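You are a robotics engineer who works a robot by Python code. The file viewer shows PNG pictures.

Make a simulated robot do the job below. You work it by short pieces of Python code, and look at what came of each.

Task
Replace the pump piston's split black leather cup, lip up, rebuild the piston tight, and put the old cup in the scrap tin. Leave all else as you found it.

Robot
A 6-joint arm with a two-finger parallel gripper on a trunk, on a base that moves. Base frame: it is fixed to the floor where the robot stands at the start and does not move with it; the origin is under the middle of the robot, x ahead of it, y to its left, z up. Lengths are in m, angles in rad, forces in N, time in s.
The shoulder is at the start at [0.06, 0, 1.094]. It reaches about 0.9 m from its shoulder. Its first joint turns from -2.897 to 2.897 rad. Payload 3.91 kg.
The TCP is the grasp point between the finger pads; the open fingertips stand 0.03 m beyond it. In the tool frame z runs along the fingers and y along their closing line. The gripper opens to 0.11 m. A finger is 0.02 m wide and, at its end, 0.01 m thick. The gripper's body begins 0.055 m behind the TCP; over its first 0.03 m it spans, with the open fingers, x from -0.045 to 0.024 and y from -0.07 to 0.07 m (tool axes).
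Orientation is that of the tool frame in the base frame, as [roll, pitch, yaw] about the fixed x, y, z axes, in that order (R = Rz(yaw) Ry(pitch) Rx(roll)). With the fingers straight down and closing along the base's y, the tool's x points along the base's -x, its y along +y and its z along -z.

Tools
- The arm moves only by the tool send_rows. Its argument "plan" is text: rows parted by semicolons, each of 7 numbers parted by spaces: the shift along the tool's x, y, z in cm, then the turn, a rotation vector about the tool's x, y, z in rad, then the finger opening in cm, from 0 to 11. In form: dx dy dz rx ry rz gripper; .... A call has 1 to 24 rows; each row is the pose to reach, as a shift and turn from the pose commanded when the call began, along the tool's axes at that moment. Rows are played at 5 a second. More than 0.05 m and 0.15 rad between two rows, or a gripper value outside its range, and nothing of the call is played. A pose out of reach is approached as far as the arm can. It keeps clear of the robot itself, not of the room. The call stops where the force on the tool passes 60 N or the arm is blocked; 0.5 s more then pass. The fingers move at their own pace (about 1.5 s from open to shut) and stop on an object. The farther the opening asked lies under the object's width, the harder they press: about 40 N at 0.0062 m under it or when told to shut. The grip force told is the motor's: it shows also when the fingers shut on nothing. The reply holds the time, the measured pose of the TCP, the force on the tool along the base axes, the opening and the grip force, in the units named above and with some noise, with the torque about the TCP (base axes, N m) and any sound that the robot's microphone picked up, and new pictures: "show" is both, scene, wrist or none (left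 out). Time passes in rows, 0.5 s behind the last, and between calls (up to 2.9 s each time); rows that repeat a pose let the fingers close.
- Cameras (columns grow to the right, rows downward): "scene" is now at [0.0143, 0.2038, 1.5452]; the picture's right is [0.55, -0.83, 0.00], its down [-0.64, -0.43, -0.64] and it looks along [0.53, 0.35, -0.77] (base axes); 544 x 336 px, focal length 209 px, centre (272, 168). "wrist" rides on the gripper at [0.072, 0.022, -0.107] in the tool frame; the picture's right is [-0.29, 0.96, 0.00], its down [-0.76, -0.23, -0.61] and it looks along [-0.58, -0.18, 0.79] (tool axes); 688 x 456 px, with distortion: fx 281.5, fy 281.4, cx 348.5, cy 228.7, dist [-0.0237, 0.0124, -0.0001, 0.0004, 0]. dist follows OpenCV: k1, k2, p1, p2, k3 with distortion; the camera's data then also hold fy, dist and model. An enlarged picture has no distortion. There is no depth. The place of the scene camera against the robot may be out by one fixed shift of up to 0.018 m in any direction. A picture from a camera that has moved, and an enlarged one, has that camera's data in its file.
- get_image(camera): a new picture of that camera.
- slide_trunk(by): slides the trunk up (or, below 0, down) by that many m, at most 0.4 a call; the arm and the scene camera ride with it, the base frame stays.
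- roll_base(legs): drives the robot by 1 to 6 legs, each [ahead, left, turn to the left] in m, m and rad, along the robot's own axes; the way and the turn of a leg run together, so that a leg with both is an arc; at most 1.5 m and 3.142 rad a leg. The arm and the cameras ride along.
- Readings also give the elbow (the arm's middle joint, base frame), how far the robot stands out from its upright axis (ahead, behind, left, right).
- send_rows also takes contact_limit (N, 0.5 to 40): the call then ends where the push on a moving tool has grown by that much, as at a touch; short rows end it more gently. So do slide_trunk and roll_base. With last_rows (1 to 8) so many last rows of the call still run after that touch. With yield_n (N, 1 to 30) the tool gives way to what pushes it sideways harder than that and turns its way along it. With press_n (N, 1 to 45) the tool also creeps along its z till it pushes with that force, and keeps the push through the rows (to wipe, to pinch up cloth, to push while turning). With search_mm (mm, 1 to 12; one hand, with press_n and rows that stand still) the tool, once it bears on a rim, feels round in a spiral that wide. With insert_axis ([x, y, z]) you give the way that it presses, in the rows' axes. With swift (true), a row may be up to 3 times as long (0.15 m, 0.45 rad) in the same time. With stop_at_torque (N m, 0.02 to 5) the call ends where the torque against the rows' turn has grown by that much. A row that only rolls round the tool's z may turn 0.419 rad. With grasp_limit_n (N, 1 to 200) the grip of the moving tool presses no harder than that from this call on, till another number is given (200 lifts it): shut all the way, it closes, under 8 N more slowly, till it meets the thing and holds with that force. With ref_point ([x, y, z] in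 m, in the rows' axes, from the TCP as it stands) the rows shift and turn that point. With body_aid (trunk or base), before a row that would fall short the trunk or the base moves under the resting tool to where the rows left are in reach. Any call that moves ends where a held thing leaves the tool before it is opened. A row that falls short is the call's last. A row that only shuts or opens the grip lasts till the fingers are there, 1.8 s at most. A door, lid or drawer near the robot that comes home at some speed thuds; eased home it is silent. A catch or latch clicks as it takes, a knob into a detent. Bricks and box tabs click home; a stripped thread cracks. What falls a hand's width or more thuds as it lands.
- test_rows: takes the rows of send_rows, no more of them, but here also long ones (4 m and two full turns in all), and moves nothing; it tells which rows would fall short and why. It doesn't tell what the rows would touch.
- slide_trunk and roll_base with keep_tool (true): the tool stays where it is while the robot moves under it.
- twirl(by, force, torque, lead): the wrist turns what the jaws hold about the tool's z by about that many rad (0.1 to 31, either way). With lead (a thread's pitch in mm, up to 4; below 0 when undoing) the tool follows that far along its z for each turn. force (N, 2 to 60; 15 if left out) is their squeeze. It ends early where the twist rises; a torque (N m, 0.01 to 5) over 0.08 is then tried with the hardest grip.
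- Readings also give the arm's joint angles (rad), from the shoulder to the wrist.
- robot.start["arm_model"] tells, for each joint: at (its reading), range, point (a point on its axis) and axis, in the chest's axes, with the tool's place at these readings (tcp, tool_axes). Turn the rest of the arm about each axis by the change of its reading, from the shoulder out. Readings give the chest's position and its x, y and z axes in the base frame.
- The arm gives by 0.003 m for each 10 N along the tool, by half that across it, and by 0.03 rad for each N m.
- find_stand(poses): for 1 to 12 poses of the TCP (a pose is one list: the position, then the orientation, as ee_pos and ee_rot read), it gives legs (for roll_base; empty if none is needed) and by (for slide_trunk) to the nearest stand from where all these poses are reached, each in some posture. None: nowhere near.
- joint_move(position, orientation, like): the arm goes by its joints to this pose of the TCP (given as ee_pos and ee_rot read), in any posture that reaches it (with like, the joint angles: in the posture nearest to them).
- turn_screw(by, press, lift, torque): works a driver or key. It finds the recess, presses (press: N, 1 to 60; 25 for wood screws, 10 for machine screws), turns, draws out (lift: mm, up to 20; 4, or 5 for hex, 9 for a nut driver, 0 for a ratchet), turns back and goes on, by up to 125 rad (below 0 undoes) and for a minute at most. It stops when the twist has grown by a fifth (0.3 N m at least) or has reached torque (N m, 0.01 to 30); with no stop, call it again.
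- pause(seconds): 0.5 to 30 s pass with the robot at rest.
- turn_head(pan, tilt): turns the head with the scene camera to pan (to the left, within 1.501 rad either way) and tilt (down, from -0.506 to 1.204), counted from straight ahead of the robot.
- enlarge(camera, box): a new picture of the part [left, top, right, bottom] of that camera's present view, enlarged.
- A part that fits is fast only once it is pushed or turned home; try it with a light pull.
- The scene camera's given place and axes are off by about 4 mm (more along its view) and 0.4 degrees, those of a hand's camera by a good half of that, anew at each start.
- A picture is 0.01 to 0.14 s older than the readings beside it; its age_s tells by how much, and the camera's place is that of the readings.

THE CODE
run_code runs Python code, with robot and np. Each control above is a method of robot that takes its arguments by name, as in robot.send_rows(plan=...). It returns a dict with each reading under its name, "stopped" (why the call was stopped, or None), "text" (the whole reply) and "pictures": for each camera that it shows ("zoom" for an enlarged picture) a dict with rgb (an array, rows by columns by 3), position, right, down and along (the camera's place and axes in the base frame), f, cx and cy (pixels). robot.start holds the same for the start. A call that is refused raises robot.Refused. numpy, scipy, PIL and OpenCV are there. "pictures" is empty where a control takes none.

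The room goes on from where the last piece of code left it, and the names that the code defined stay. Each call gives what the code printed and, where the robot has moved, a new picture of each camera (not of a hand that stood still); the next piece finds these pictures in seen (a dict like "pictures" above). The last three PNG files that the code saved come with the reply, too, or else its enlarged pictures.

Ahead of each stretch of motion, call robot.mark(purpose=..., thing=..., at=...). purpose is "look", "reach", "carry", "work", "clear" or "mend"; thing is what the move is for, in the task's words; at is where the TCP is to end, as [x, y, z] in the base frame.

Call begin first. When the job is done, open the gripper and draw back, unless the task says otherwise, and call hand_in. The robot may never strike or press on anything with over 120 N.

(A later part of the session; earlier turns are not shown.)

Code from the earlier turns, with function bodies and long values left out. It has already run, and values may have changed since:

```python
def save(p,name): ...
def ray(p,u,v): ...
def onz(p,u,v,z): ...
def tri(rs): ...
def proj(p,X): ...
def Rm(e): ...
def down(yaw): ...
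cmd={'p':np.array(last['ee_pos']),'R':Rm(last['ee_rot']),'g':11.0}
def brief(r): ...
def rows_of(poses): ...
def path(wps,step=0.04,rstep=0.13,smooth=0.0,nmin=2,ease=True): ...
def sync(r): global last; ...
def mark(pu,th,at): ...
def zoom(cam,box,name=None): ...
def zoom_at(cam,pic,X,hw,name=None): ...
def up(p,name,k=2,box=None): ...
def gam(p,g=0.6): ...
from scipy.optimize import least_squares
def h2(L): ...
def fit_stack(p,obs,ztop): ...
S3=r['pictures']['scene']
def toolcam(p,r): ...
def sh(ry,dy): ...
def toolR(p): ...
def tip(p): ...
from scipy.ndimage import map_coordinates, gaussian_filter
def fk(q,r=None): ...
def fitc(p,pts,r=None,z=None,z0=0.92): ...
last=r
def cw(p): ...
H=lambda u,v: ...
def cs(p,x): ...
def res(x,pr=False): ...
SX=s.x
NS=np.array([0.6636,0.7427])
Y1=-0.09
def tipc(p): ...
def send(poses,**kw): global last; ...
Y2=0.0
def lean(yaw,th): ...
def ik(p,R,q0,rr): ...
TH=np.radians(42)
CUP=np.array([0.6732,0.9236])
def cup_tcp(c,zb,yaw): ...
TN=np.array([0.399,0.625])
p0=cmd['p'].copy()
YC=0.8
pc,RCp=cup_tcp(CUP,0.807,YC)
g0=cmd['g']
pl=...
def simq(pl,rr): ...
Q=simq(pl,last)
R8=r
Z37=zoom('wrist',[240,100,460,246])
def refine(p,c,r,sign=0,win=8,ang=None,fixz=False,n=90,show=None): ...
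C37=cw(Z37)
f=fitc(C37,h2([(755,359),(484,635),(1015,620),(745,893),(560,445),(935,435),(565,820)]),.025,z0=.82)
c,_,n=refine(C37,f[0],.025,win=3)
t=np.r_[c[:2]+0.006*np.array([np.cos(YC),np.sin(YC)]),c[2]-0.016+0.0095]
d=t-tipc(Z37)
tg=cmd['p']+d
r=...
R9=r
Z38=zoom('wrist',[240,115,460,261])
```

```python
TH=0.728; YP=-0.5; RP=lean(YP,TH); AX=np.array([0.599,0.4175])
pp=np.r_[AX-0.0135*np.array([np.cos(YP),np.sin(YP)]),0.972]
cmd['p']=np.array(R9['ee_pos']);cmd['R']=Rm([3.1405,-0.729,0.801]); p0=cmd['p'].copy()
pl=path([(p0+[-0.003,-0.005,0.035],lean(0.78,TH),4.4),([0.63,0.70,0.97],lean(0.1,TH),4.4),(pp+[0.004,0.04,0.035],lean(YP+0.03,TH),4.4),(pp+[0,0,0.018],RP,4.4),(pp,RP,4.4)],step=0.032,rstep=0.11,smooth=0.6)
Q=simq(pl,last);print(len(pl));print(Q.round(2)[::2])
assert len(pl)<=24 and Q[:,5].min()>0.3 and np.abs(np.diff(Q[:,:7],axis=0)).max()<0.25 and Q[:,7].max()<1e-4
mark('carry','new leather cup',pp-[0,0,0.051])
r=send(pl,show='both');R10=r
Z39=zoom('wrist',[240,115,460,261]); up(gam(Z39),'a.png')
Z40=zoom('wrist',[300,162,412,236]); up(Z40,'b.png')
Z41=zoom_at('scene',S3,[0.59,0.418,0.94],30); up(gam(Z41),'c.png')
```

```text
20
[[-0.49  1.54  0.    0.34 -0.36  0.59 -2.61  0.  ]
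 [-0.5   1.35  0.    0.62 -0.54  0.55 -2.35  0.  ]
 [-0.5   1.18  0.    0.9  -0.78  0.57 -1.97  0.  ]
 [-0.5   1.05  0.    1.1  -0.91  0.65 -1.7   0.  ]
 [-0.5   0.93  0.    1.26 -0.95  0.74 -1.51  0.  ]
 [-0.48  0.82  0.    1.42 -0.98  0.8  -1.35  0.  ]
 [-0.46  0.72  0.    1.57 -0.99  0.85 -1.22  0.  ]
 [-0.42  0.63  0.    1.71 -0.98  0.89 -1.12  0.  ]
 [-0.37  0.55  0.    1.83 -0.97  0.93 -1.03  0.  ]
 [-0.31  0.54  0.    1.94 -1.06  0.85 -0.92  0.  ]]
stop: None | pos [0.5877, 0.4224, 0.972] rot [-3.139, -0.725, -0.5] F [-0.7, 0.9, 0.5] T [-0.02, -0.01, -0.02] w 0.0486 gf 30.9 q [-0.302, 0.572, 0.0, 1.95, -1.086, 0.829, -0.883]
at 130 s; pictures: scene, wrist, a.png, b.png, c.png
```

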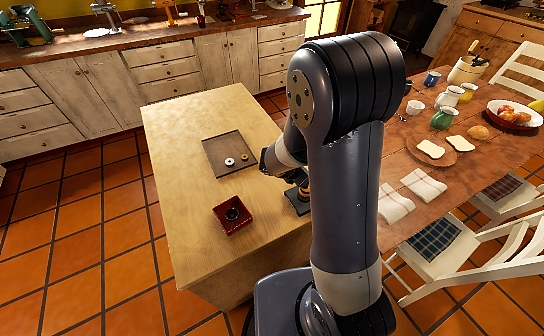

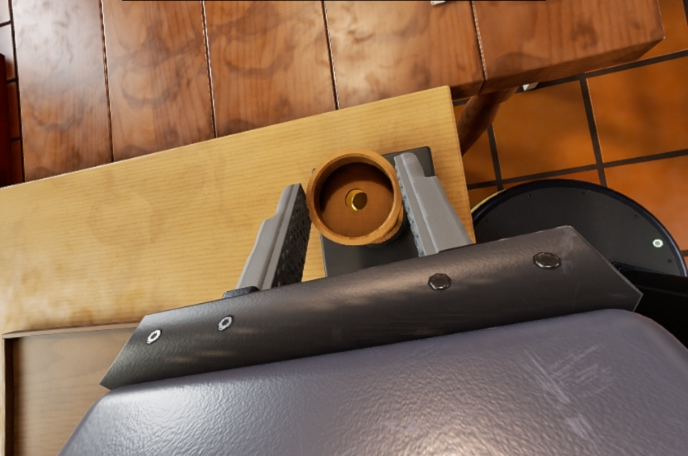

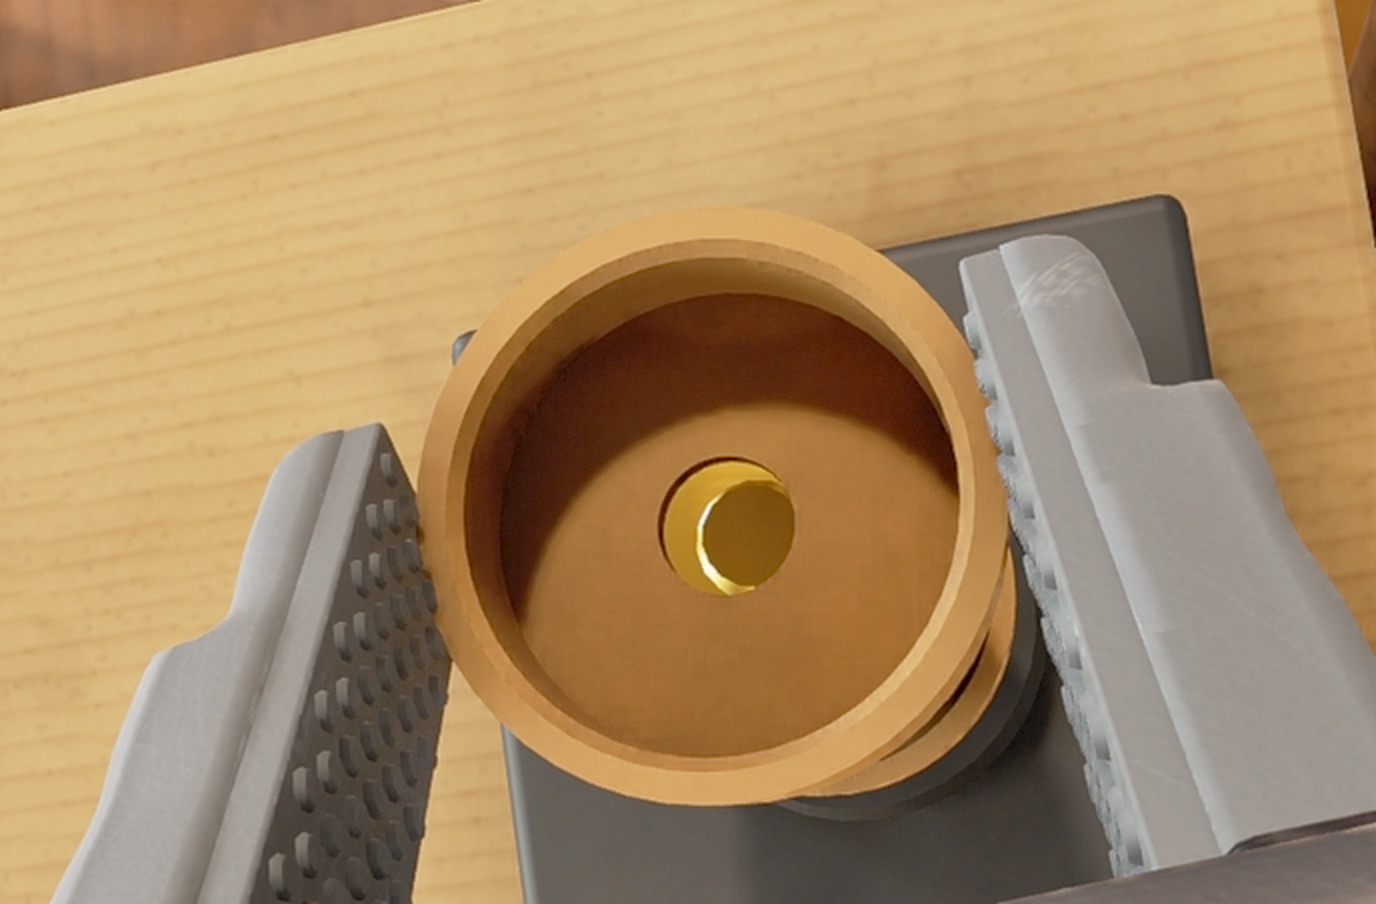

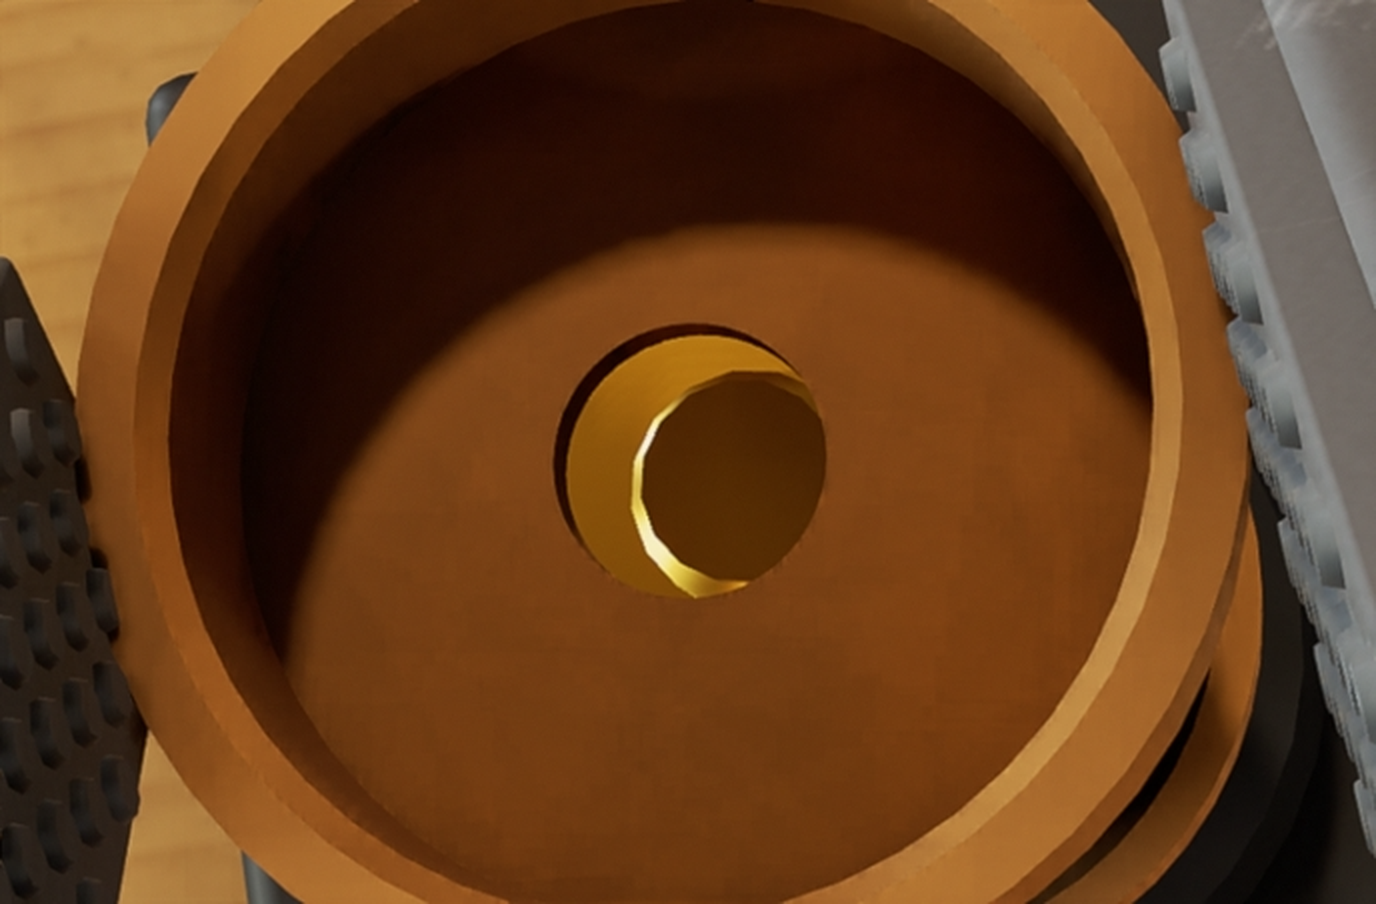

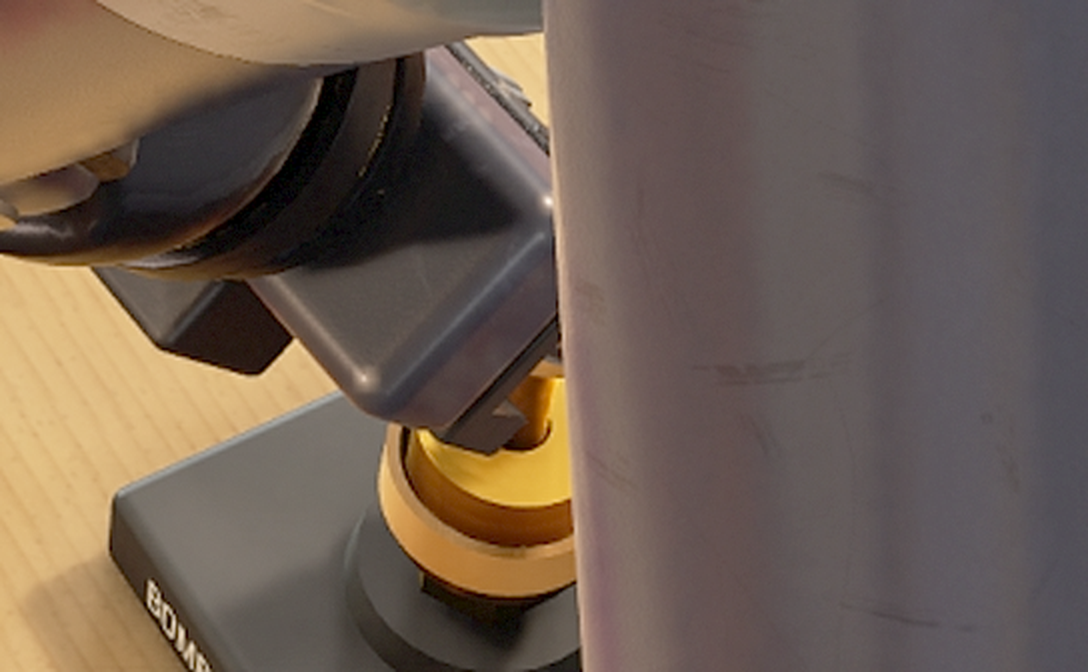

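```python
C39=cw(Z39);C40=cw(Z40)
ct=fitc(C39,h2([(720,206),(416,505),(1008,500),(710,805),(500,297),(500,722)]),.025,z0=.955);print(ct)
ct=refine(C39,ct[0],.025,win=3);print(ct)
hl=fitc(C40,h2([(553,462),(827,455),(695,323),(690,598),(592,365),(790,555),(592,558)]),z=ct[0][2]-0.012);print('hole',hl)
for z in (0.929,0.930,0.931):
    print('stud',fitc(C40,h2([(642,490),(647,451),(667,415),(700,390),(738,378),(778,384),(810,405),(652,530),(677,561),(712,579),(745,581)]),z=z))
```

```text
(array([0.6009, 0.4194, 0.9545]), 0.119)
(array([0.6009, 0.4194, 0.9543]), 0.025, 68)
hole (array([0.6008, 0.4195, 0.0063]), 0.046)
stud (array([0.6013, 0.4186, 0.005 ]), 0.039)
stud (array([0.6011, 0.4186, 0.005 ]), 0.038)
stud (array([0.6009, 0.4185, 0.005 ]), 0.038)
at 130 s; pictures: none, as the robot has not moved
```

```python
p0=cmd['p']+[0.0003,-0.0009,0]
pl=[(p0-[0,0,dz],RP,4.4) for dz in (0.003,0.005,0.007,0.009,0.011,0.013,0.016,0.02,0.025,0.03,0.035,0.04,0.044,0.047,0.049,0.051,0.053,0.055)]
r=send(pl,contact_limit=6,show='wrist');R11=r
Z42=zoom('wrist',[240,115,460,261]); up(gam(Z42),'a.png')
print(refine(cw(Z42),tipc(Z42)+ct[0]-tipc(Z39),.025,win=5))
```

```text
stop: stopped in row 17: the force on the tool changed by as much as was asked; the commanded pose now lies on the row's line, as far along as the tool got | pos [0.5891, 0.4219, 0.9222] rot [-3.139, -0.725, -0.498] F [-2.2, 0.4, 1.7] T [-0.06, -0.02, 0.03] w 0.0486 gf 30.4 q [-0.298, 0.716, 0.0, 1.953, -1.222, 0.768, -0.696]
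(array([0.6006, 0.4172, 0.904 ]), 0.025, 67)
at 134 s; pictures: scene, wrist, a.png
```

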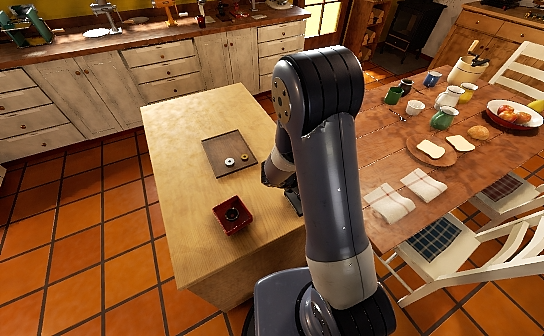

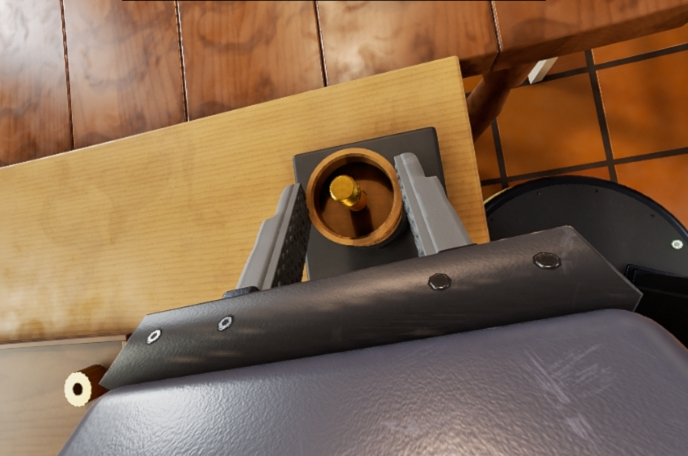

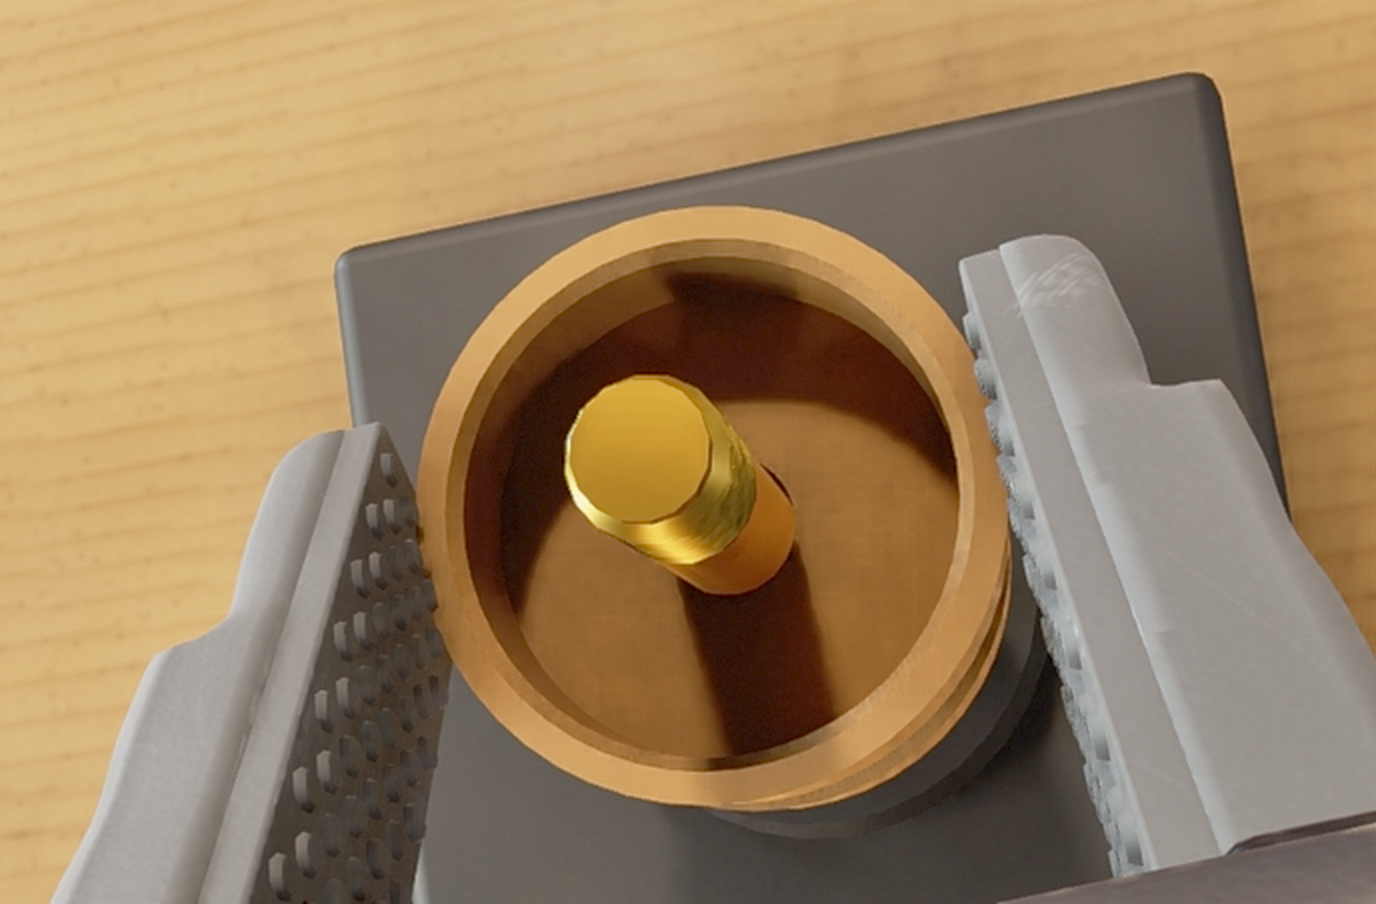

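```python
p0=cmd['p'].copy(); cmd['R']=Rm([-3.140,-0.726,-0.499]); g0=cmd['g'];cmd['g']=6.0
FS=np.array([0.603,0.7835])
pl=path([(p0+[-0.03,0.017,0.045],cmd['R'],6.0),([0.56,0.50,0.985],lean(-0.42,0.6),5.8),([*(FS-[0.004,0.03]),0.91],down(Y1),5.2),([*FS,0.885],down(Y1),5.2),([*FS,0.857],down(Y1),5.2)],step=0.032,rstep=0.11,smooth=0.6)
cmd['g']=g0
Q=simq(pl,last);print(len(pl));print(Q.round(2)[::2])
assert len(pl)<=24 and Q[:,5].min()>0.3 and np.abs(np.diff(Q[:,:7],axis=0)).max()<0.3 and Q[:,7].max()<1e-4
mark('clear','new leather cup',p0+[-0.03,0.017,0.045])
r=send([(p0,cmd['R'],6.0)])
mark('reach','piston follower plate',[*FS,0.85])
r=send(pl,show='both');R12=r
Z43=zoom('wrist',[250,100,450,232]); up(gam(Z43),'a.png')
Z44=zoom_at('scene',S3,[0.59,0.418,0.93],30); up(gam(Z44),'c.png')
print(refine(cw(Z43),[*FS,0.829],.0204,win=14),tipc(Z43))
```

```text
17
[[-0.32  0.69  0.    1.96 -1.18  0.79 -0.73  0.  ]
 [-0.41  0.58  0.    1.93 -1.01  0.87 -0.87  0.  ]
 [-0.43  0.58  0.    1.78 -0.8   0.87 -1.14  0.  ]
 [-0.42  0.69  0.    1.6  -0.6   0.87 -1.38  0.  ]
 [-0.42  0.81  0.    1.39 -0.4   0.91 -1.62  0.  ]
 [-0.41  0.95  0.    1.15 -0.21  1.01 -1.83  0.  ]
 [-0.4   1.12  0.    0.85 -0.05  1.16 -2.    0.  ]
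 [-0.42  1.32  0.    0.54 -0.    1.29 -2.03  0.  ]
 [-0.42  1.38  0.    0.49 -0.    1.27 -2.03  0.  ]]
stop: None | pos [0.5889, 0.4222, 0.9222] rot [-3.141, -0.725, -0.498] F [-0.1, -0.2, -0.3] T [0.01, -0.04, 0.03] w 0.0599 gf 0.0 q [-0.3, 0.716, 0.0, 1.953, -1.22, 0.77, -0.698]
stop: None | pos [0.6021, 0.7841, 0.8574] rot [3.139, 0.002, -0.095] F [0.1, -0.1, 1.0] T [0.02, -0.02, 0.01] w 0.0538 gf 0.0 q [-0.419, 1.379, 0.0, 0.499, 0.002, 1.264, -2.025]
(array([0.602 , 0.7852, 0.827 ]), 0.0204, 86) [0.6012 0.7857 0.8268]
at 139 s; pictures: scene, wrist, a.png, c.png
```

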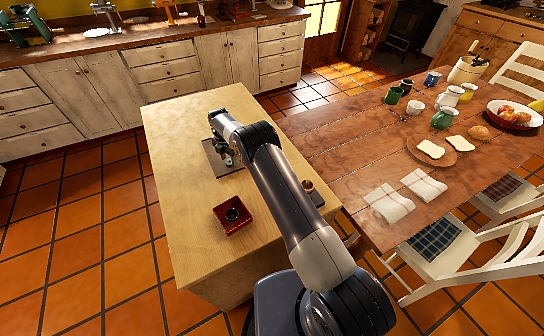

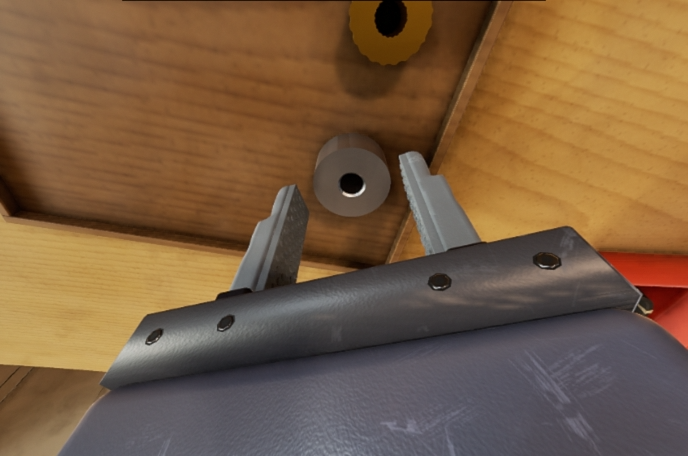

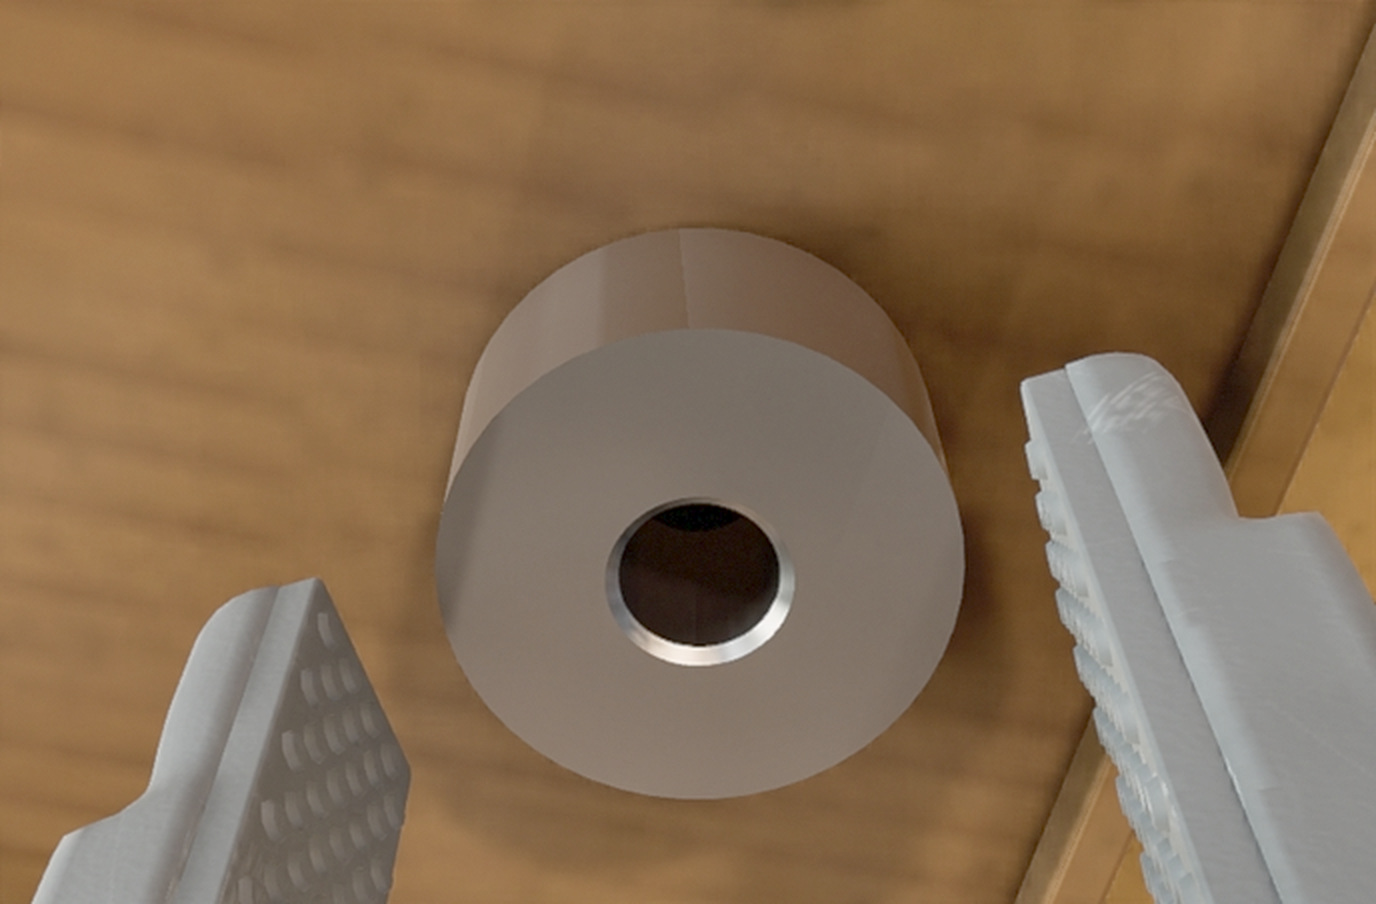

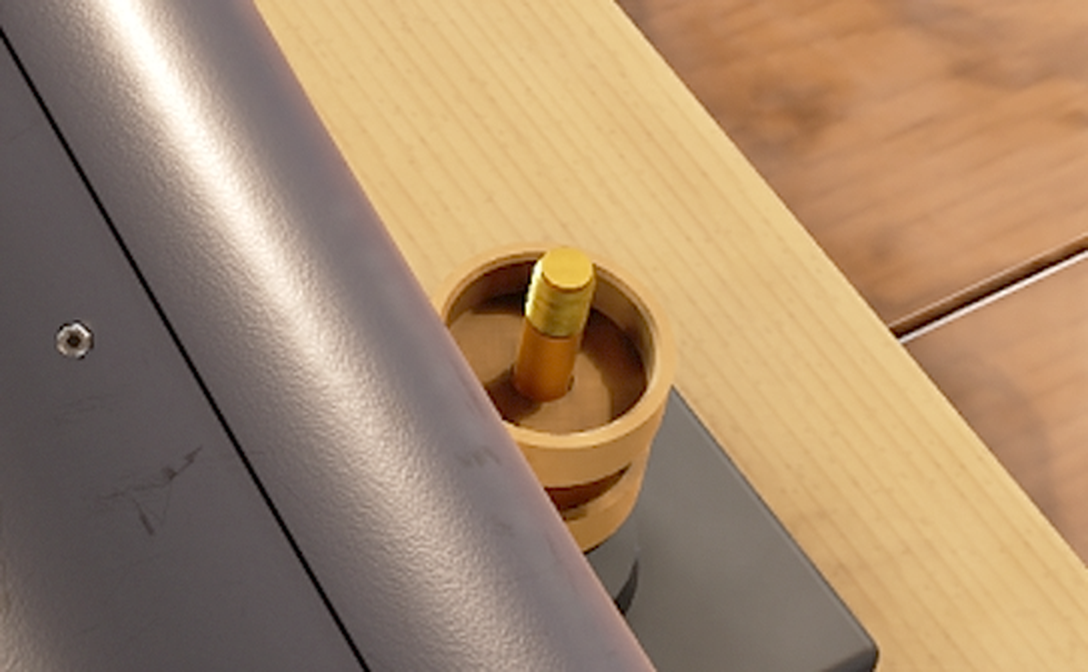

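```python
cmd['p']=np.array([0.6025,0.784,0.8572]); cmd['R']=Rm([3.1403,0.001,-0.093]); Rd=down(-0.093)
tg=cmd['p']+[0.0008,-0.0005,-0.0075]
r=send([(tg+[0,0,0.003],Rd,4.9),(tg,Rd,4.5),(tg,Rd,3.3)],show='wrist')
Z45=zoom('wrist',[250,100,450,232]); fg=refine(cw(Z45),tipc(Z45)+[0,0,0.0075],.0204,win=10); print(fg,fg[0]-tipc(Z45),toolR(Z45).as_euler('xyz'))
assert 0.038<r['gripper_width']<0.042 and 0.005<(fg[0]-tipc(Z45))[2]<0.0095
AX=np.array([0.5993,0.4168])
mark('carry','piston follower plate',[*AX,0.936])
r=send(path([(tg+[0,0,0.04],Rd,3.3),([0.602,0.61,0.985],Rd,3.3),([*(AX+[0.0,0.03]),1.012],Rd,3.3),([*AX,0.998],Rd,3.3),([*AX,0.982],Rd,3.3)],step=0.032,smooth=0.6),show='both');R13=r
Z46=zoom('wrist',[250,100,450,232]); up(gam(Z46),'a.png')
Z47=zoom_at('scene',S3,[0.59,0.418,0.94],30); up(gam(Z47),'c.png')
print('fol',refine(cw(Z46),tipc(Z46)+fg[0]-tipc(Z45),.0204,win=5),toolR(Z46).as_euler('xyz'))
```

```text
stop: None | pos [0.604, 0.7832, 0.8492] rot [-3.141, -0.005, -0.096] F [-0.7, -0.5, 0.3] T [-0.01, 0.02, 0.02] w 0.0403 gf 30.5 q [-0.419, 1.388, 0.0, 0.506, -0.005, 1.244, -2.023]
(array([0.6022, 0.787 , 0.826 ]), 0.0204, 74) [-0.0005  0.0004  0.0072] [-3.1409 -0.0066 -0.0942]
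stop: None | pos [0.5992, 0.4153, 0.9811] rot [-3.14, -0.001, -0.094] F [0.3, -0.3, -2.6] T [-0.01, 0.02, 0.02] w 0.0402 gf 40.1 q [0.082, 0.525, 0.0, 1.738, 0.002, 0.874, -2.527]
fol (array([0.5983, 0.4191, 0.9588]), 0.0204, 80) [-3.1399 -0.0022 -0.0955]
at 144 s; pictures: scene, wrist, a.png, c.png
```

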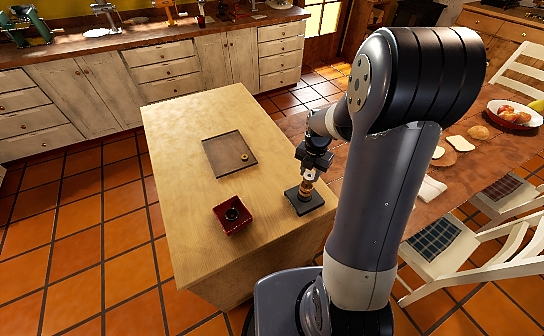

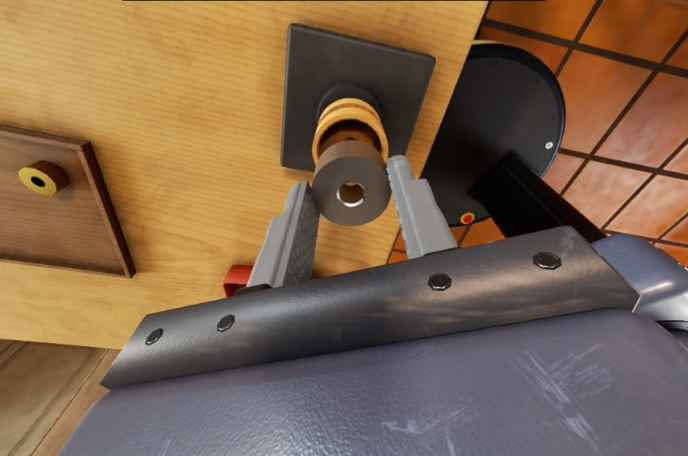

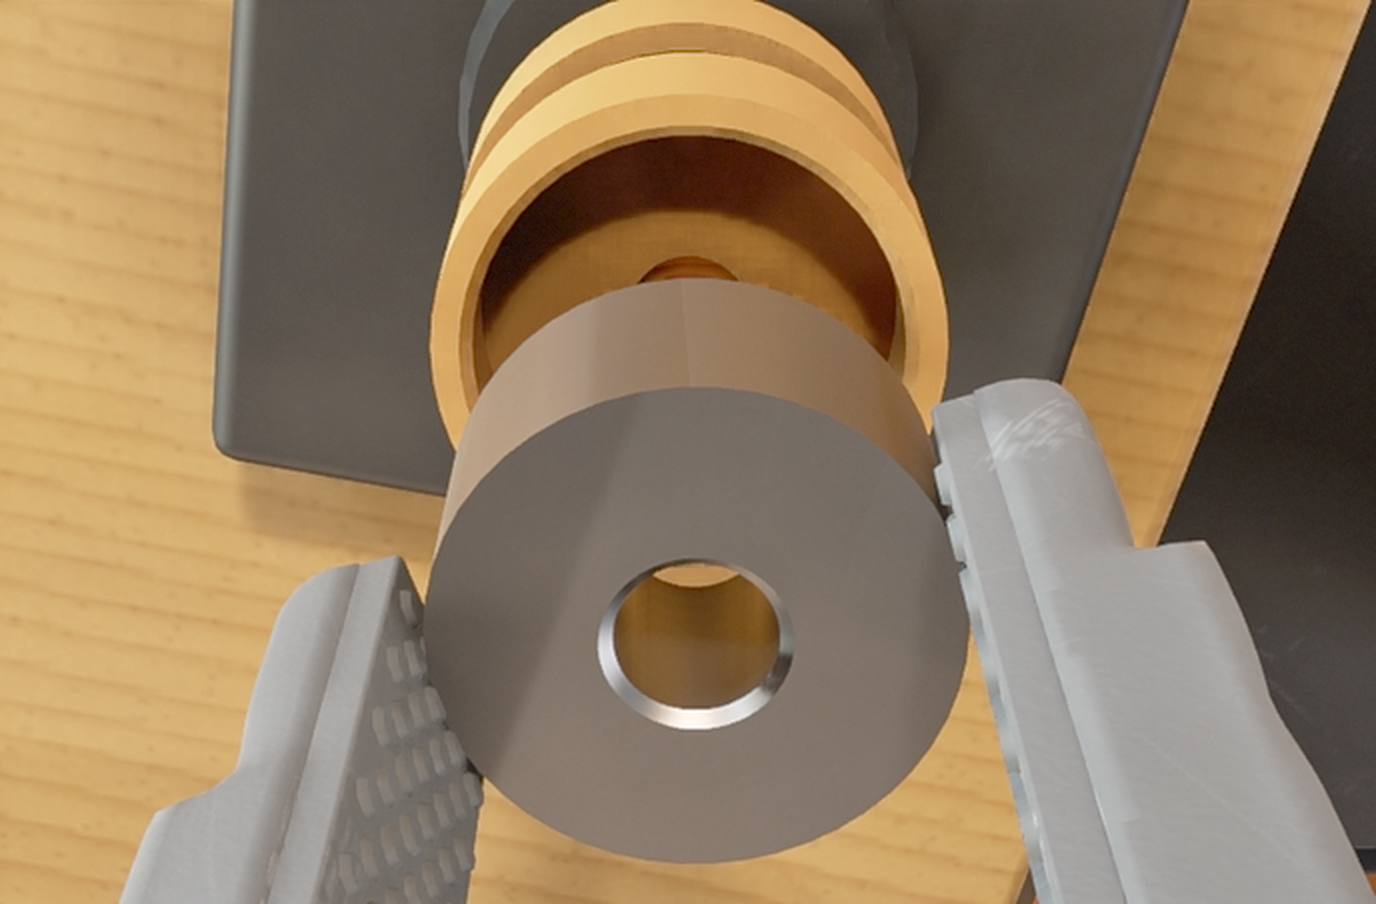

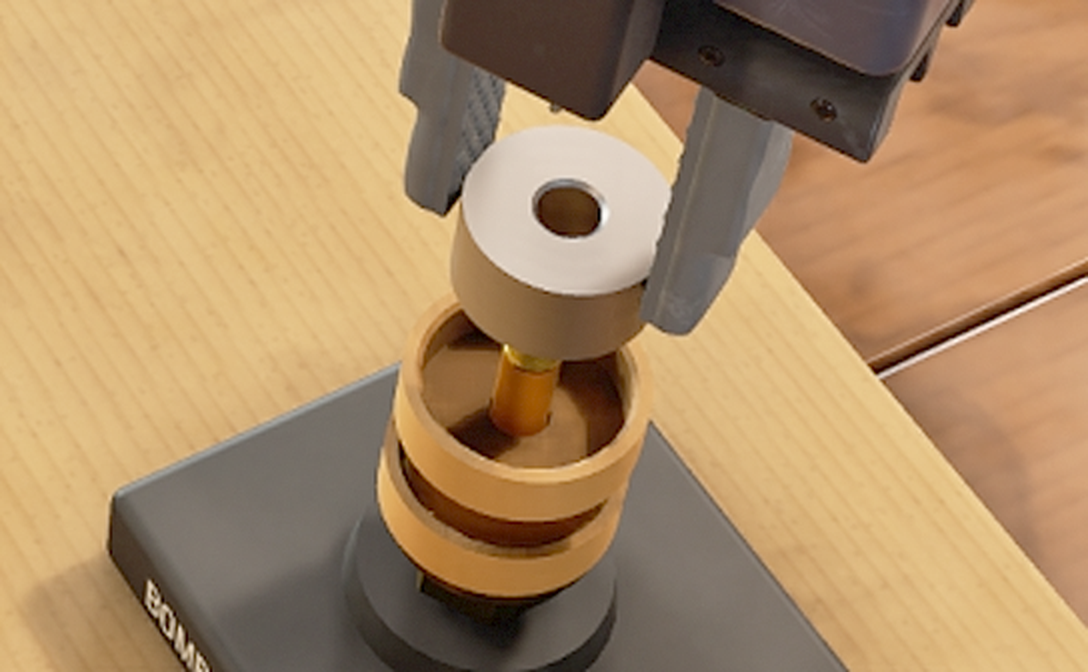

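```python
C46=cw(Z46)
pts=h2([(690,94),(430,340),(948,340),(455,440),(935,410),(520,155),(860,152)])
f=fitc(C46,pts,.025,z0=.9);print(f,refine(C46,f[0],.025,win=3))
for z in (0.903,0.904,0.905): print(z,fitc(C46,pts,z=z))
print('fol bottom',fitc(C46,h2([(690,279),(500,365),(880,357),(455,455),(600,295),(790,299)]),z=0.9588-0.022))
c47=cs(Z47,SX);c44=cs(Z44,SX)
print('scene stud',onz(c44,*H(566,268),0.930),'fol top',onz(c47,*H(570,208),0.9588),'cup',fitc(c47,h2([(398,385),(652,390),(522,483),(440,457),(610,455)]),z=.904))
```

```text
(array([0.5985, 0.4193, 0.9044]), 0.136) (array([0.5987, 0.4193, 0.9056]), 0.025, 46)
0.903 (array([0.598 , 0.4195, 0.0252]), 0.137)
0.904 (array([0.5984, 0.4194, 0.0251]), 0.136)
0.905 (array([0.5988, 0.4192, 0.0249]), 0.136)
fol bottom (array([0.5978, 0.4195, 0.0205]), 0.075)
scene stud [0.5989 0.4177 0.93  ] fol top [0.6008 0.4173 0.9588] cup (array([0.599 , 0.4189, 0.0257]), 0.732)
at 144 s; pictures: none, as the robot has not moved
```

```python
p0=cmd['p']+[0.0003,0.0,0]
pl=[(p0-[0,0,dz],Rd,3.3) for dz in (0.003,0.005,0.007,0.009,0.011,0.014,0.018,0.022,0.026,0.030,0.033,0.036,0.039,0.042,0.044,0.046,0.048,0.050)]
r=send(pl,contact_limit=8,show='wrist');R14=r
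Z48=zoom('wrist',[250,100,450,232]); up(gam(Z48),'a.png')
Z49=zoom_at('scene',S3,[0.59,0.418,0.94],30); up(gam(Z49),'c.png')
print('fol',refine(cw(Z48),tipc(Z48)+fg[0]-tipc(Z45),.0204,win=5))
```

```text
stop: stopped in row 18: the force on the tool changed by as much as was asked; the commanded pose now lies on the row's line, as far along as the tool got | pos [0.6004, 0.4165, 0.9349] rot [3.141, -0.001, -0.094] F [-2.0, -1.7, -0.5] T [-0.07, 0.0, 0.01] w 0.0402 gf 39.1 q [0.079, 0.627, 0.0, 1.765, 0.0, 0.749, -2.524]
fol (array([0.5979, 0.4184, 0.9128]), 0.0204, 77)
at 148 s; pictures: scene, wrist, a.png, c.png
```

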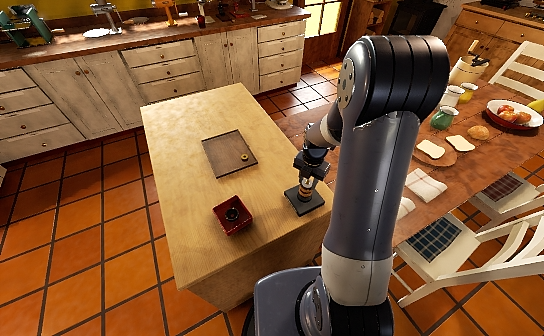

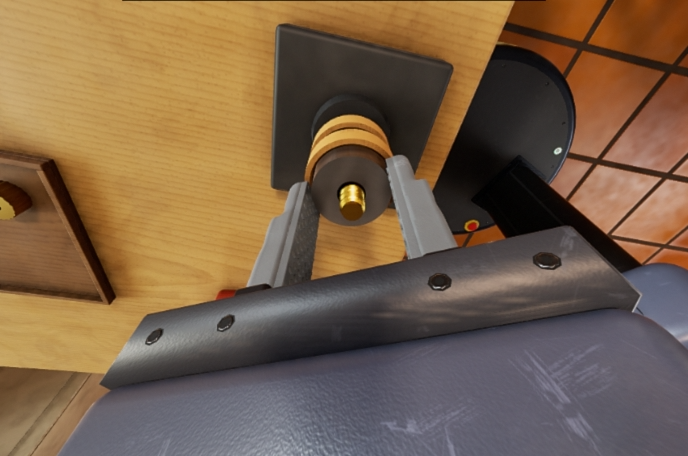

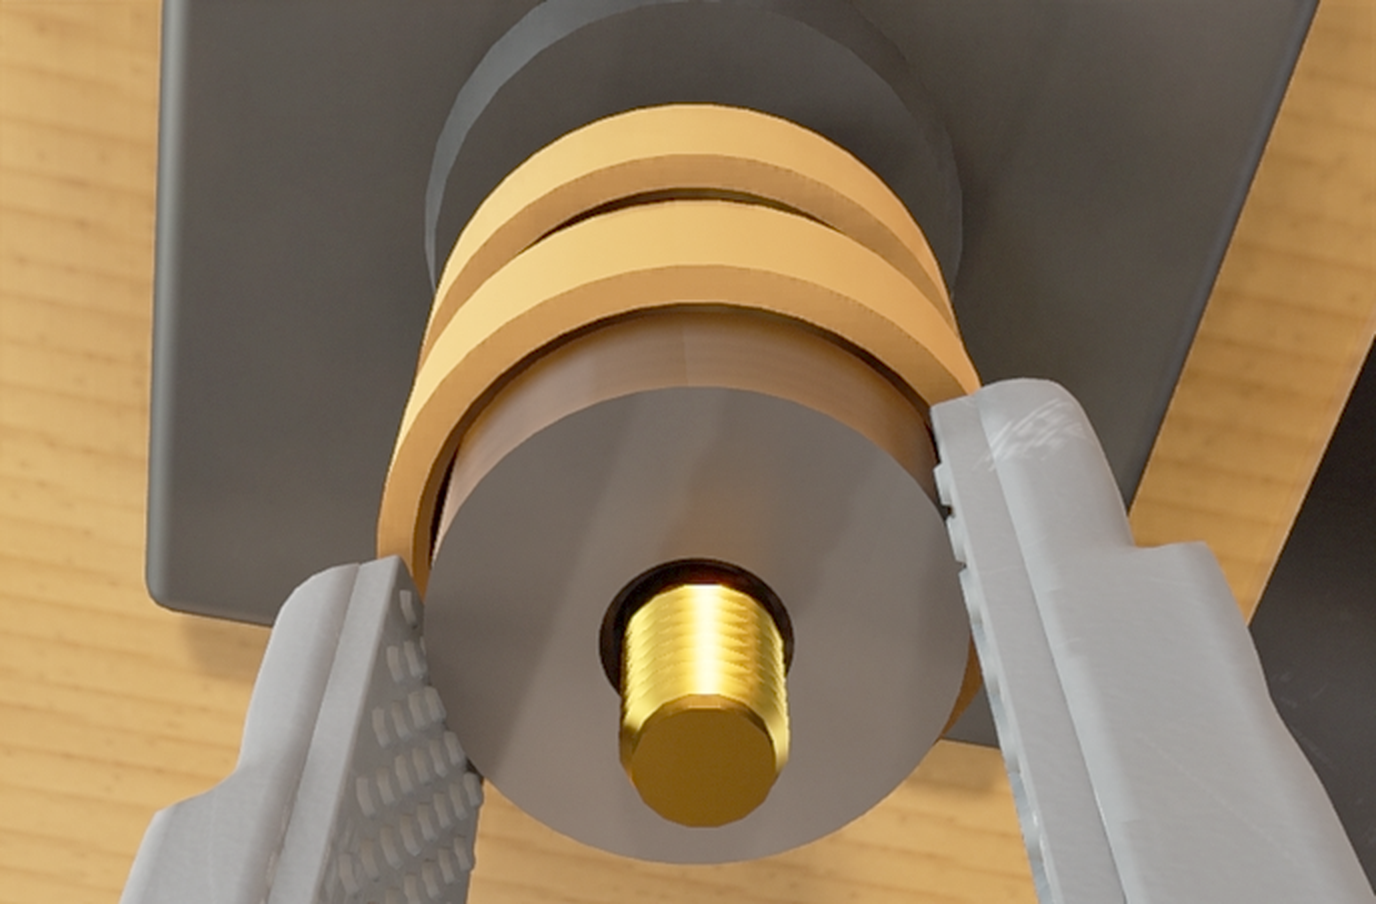

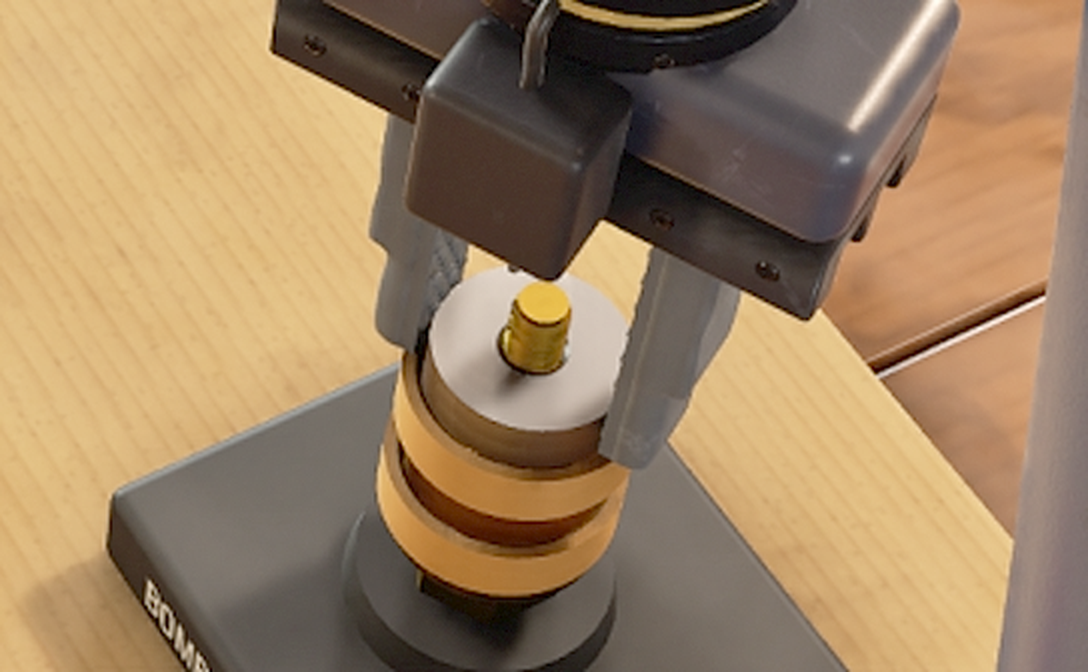

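```python
cmd['p']=np.array([0.5998,0.4166,0.935]); p0=cmd['p'].copy()
mark('clear','piston follower plate',p0+[0,0,0.04])
r=send([(p0,Rd,5.1)])
Z50=zoom_at('scene',S3,[0.59,0.418,0.94],30); up(gam(Z50),'c.png')
mark('reach','piston nut',[*NS,0.842])
r=send(path([(p0+[0,0,0.04],Rd,5.1),([0.603,0.44,0.995],Rd,5.0),([0.632,0.59,0.97],Rd,4.4),([*NS,0.885],Rd,4.3),([*NS,0.853],Rd,4.3)],step=0.033,smooth=0.6),show='wrist');R15=r
Z51=zoom('wrist',[270,120,430,226]); up(gam(Z51),'a.png')
print(tipc(Z51))
```

```text
stop: None | pos [0.6004, 0.4177, 0.9353] rot [3.141, -0.001, -0.094] F [-0.3, 0.1, 0.6] T [0.02, 0.01, -0.01] w 0.0514 gf 0.0 q [0.079, 0.628, 0.0, 1.763, 0.0, 0.749, -2.522]
stop: None | pos [0.6632, 0.7434, 0.8531] rot [-3.14, 0.003, -0.088] F [0.0, -0.4, 0.3] T [-0.03, 0.05, -0.05] w 0.0447 gf 0.1 q [-0.309, 1.388, 0.0, 0.494, 0.003, 1.257, -2.142]
[0.6623 0.7459 0.823 ]
at 152 s; pictures: scene, wrist, c.png, a.png
```

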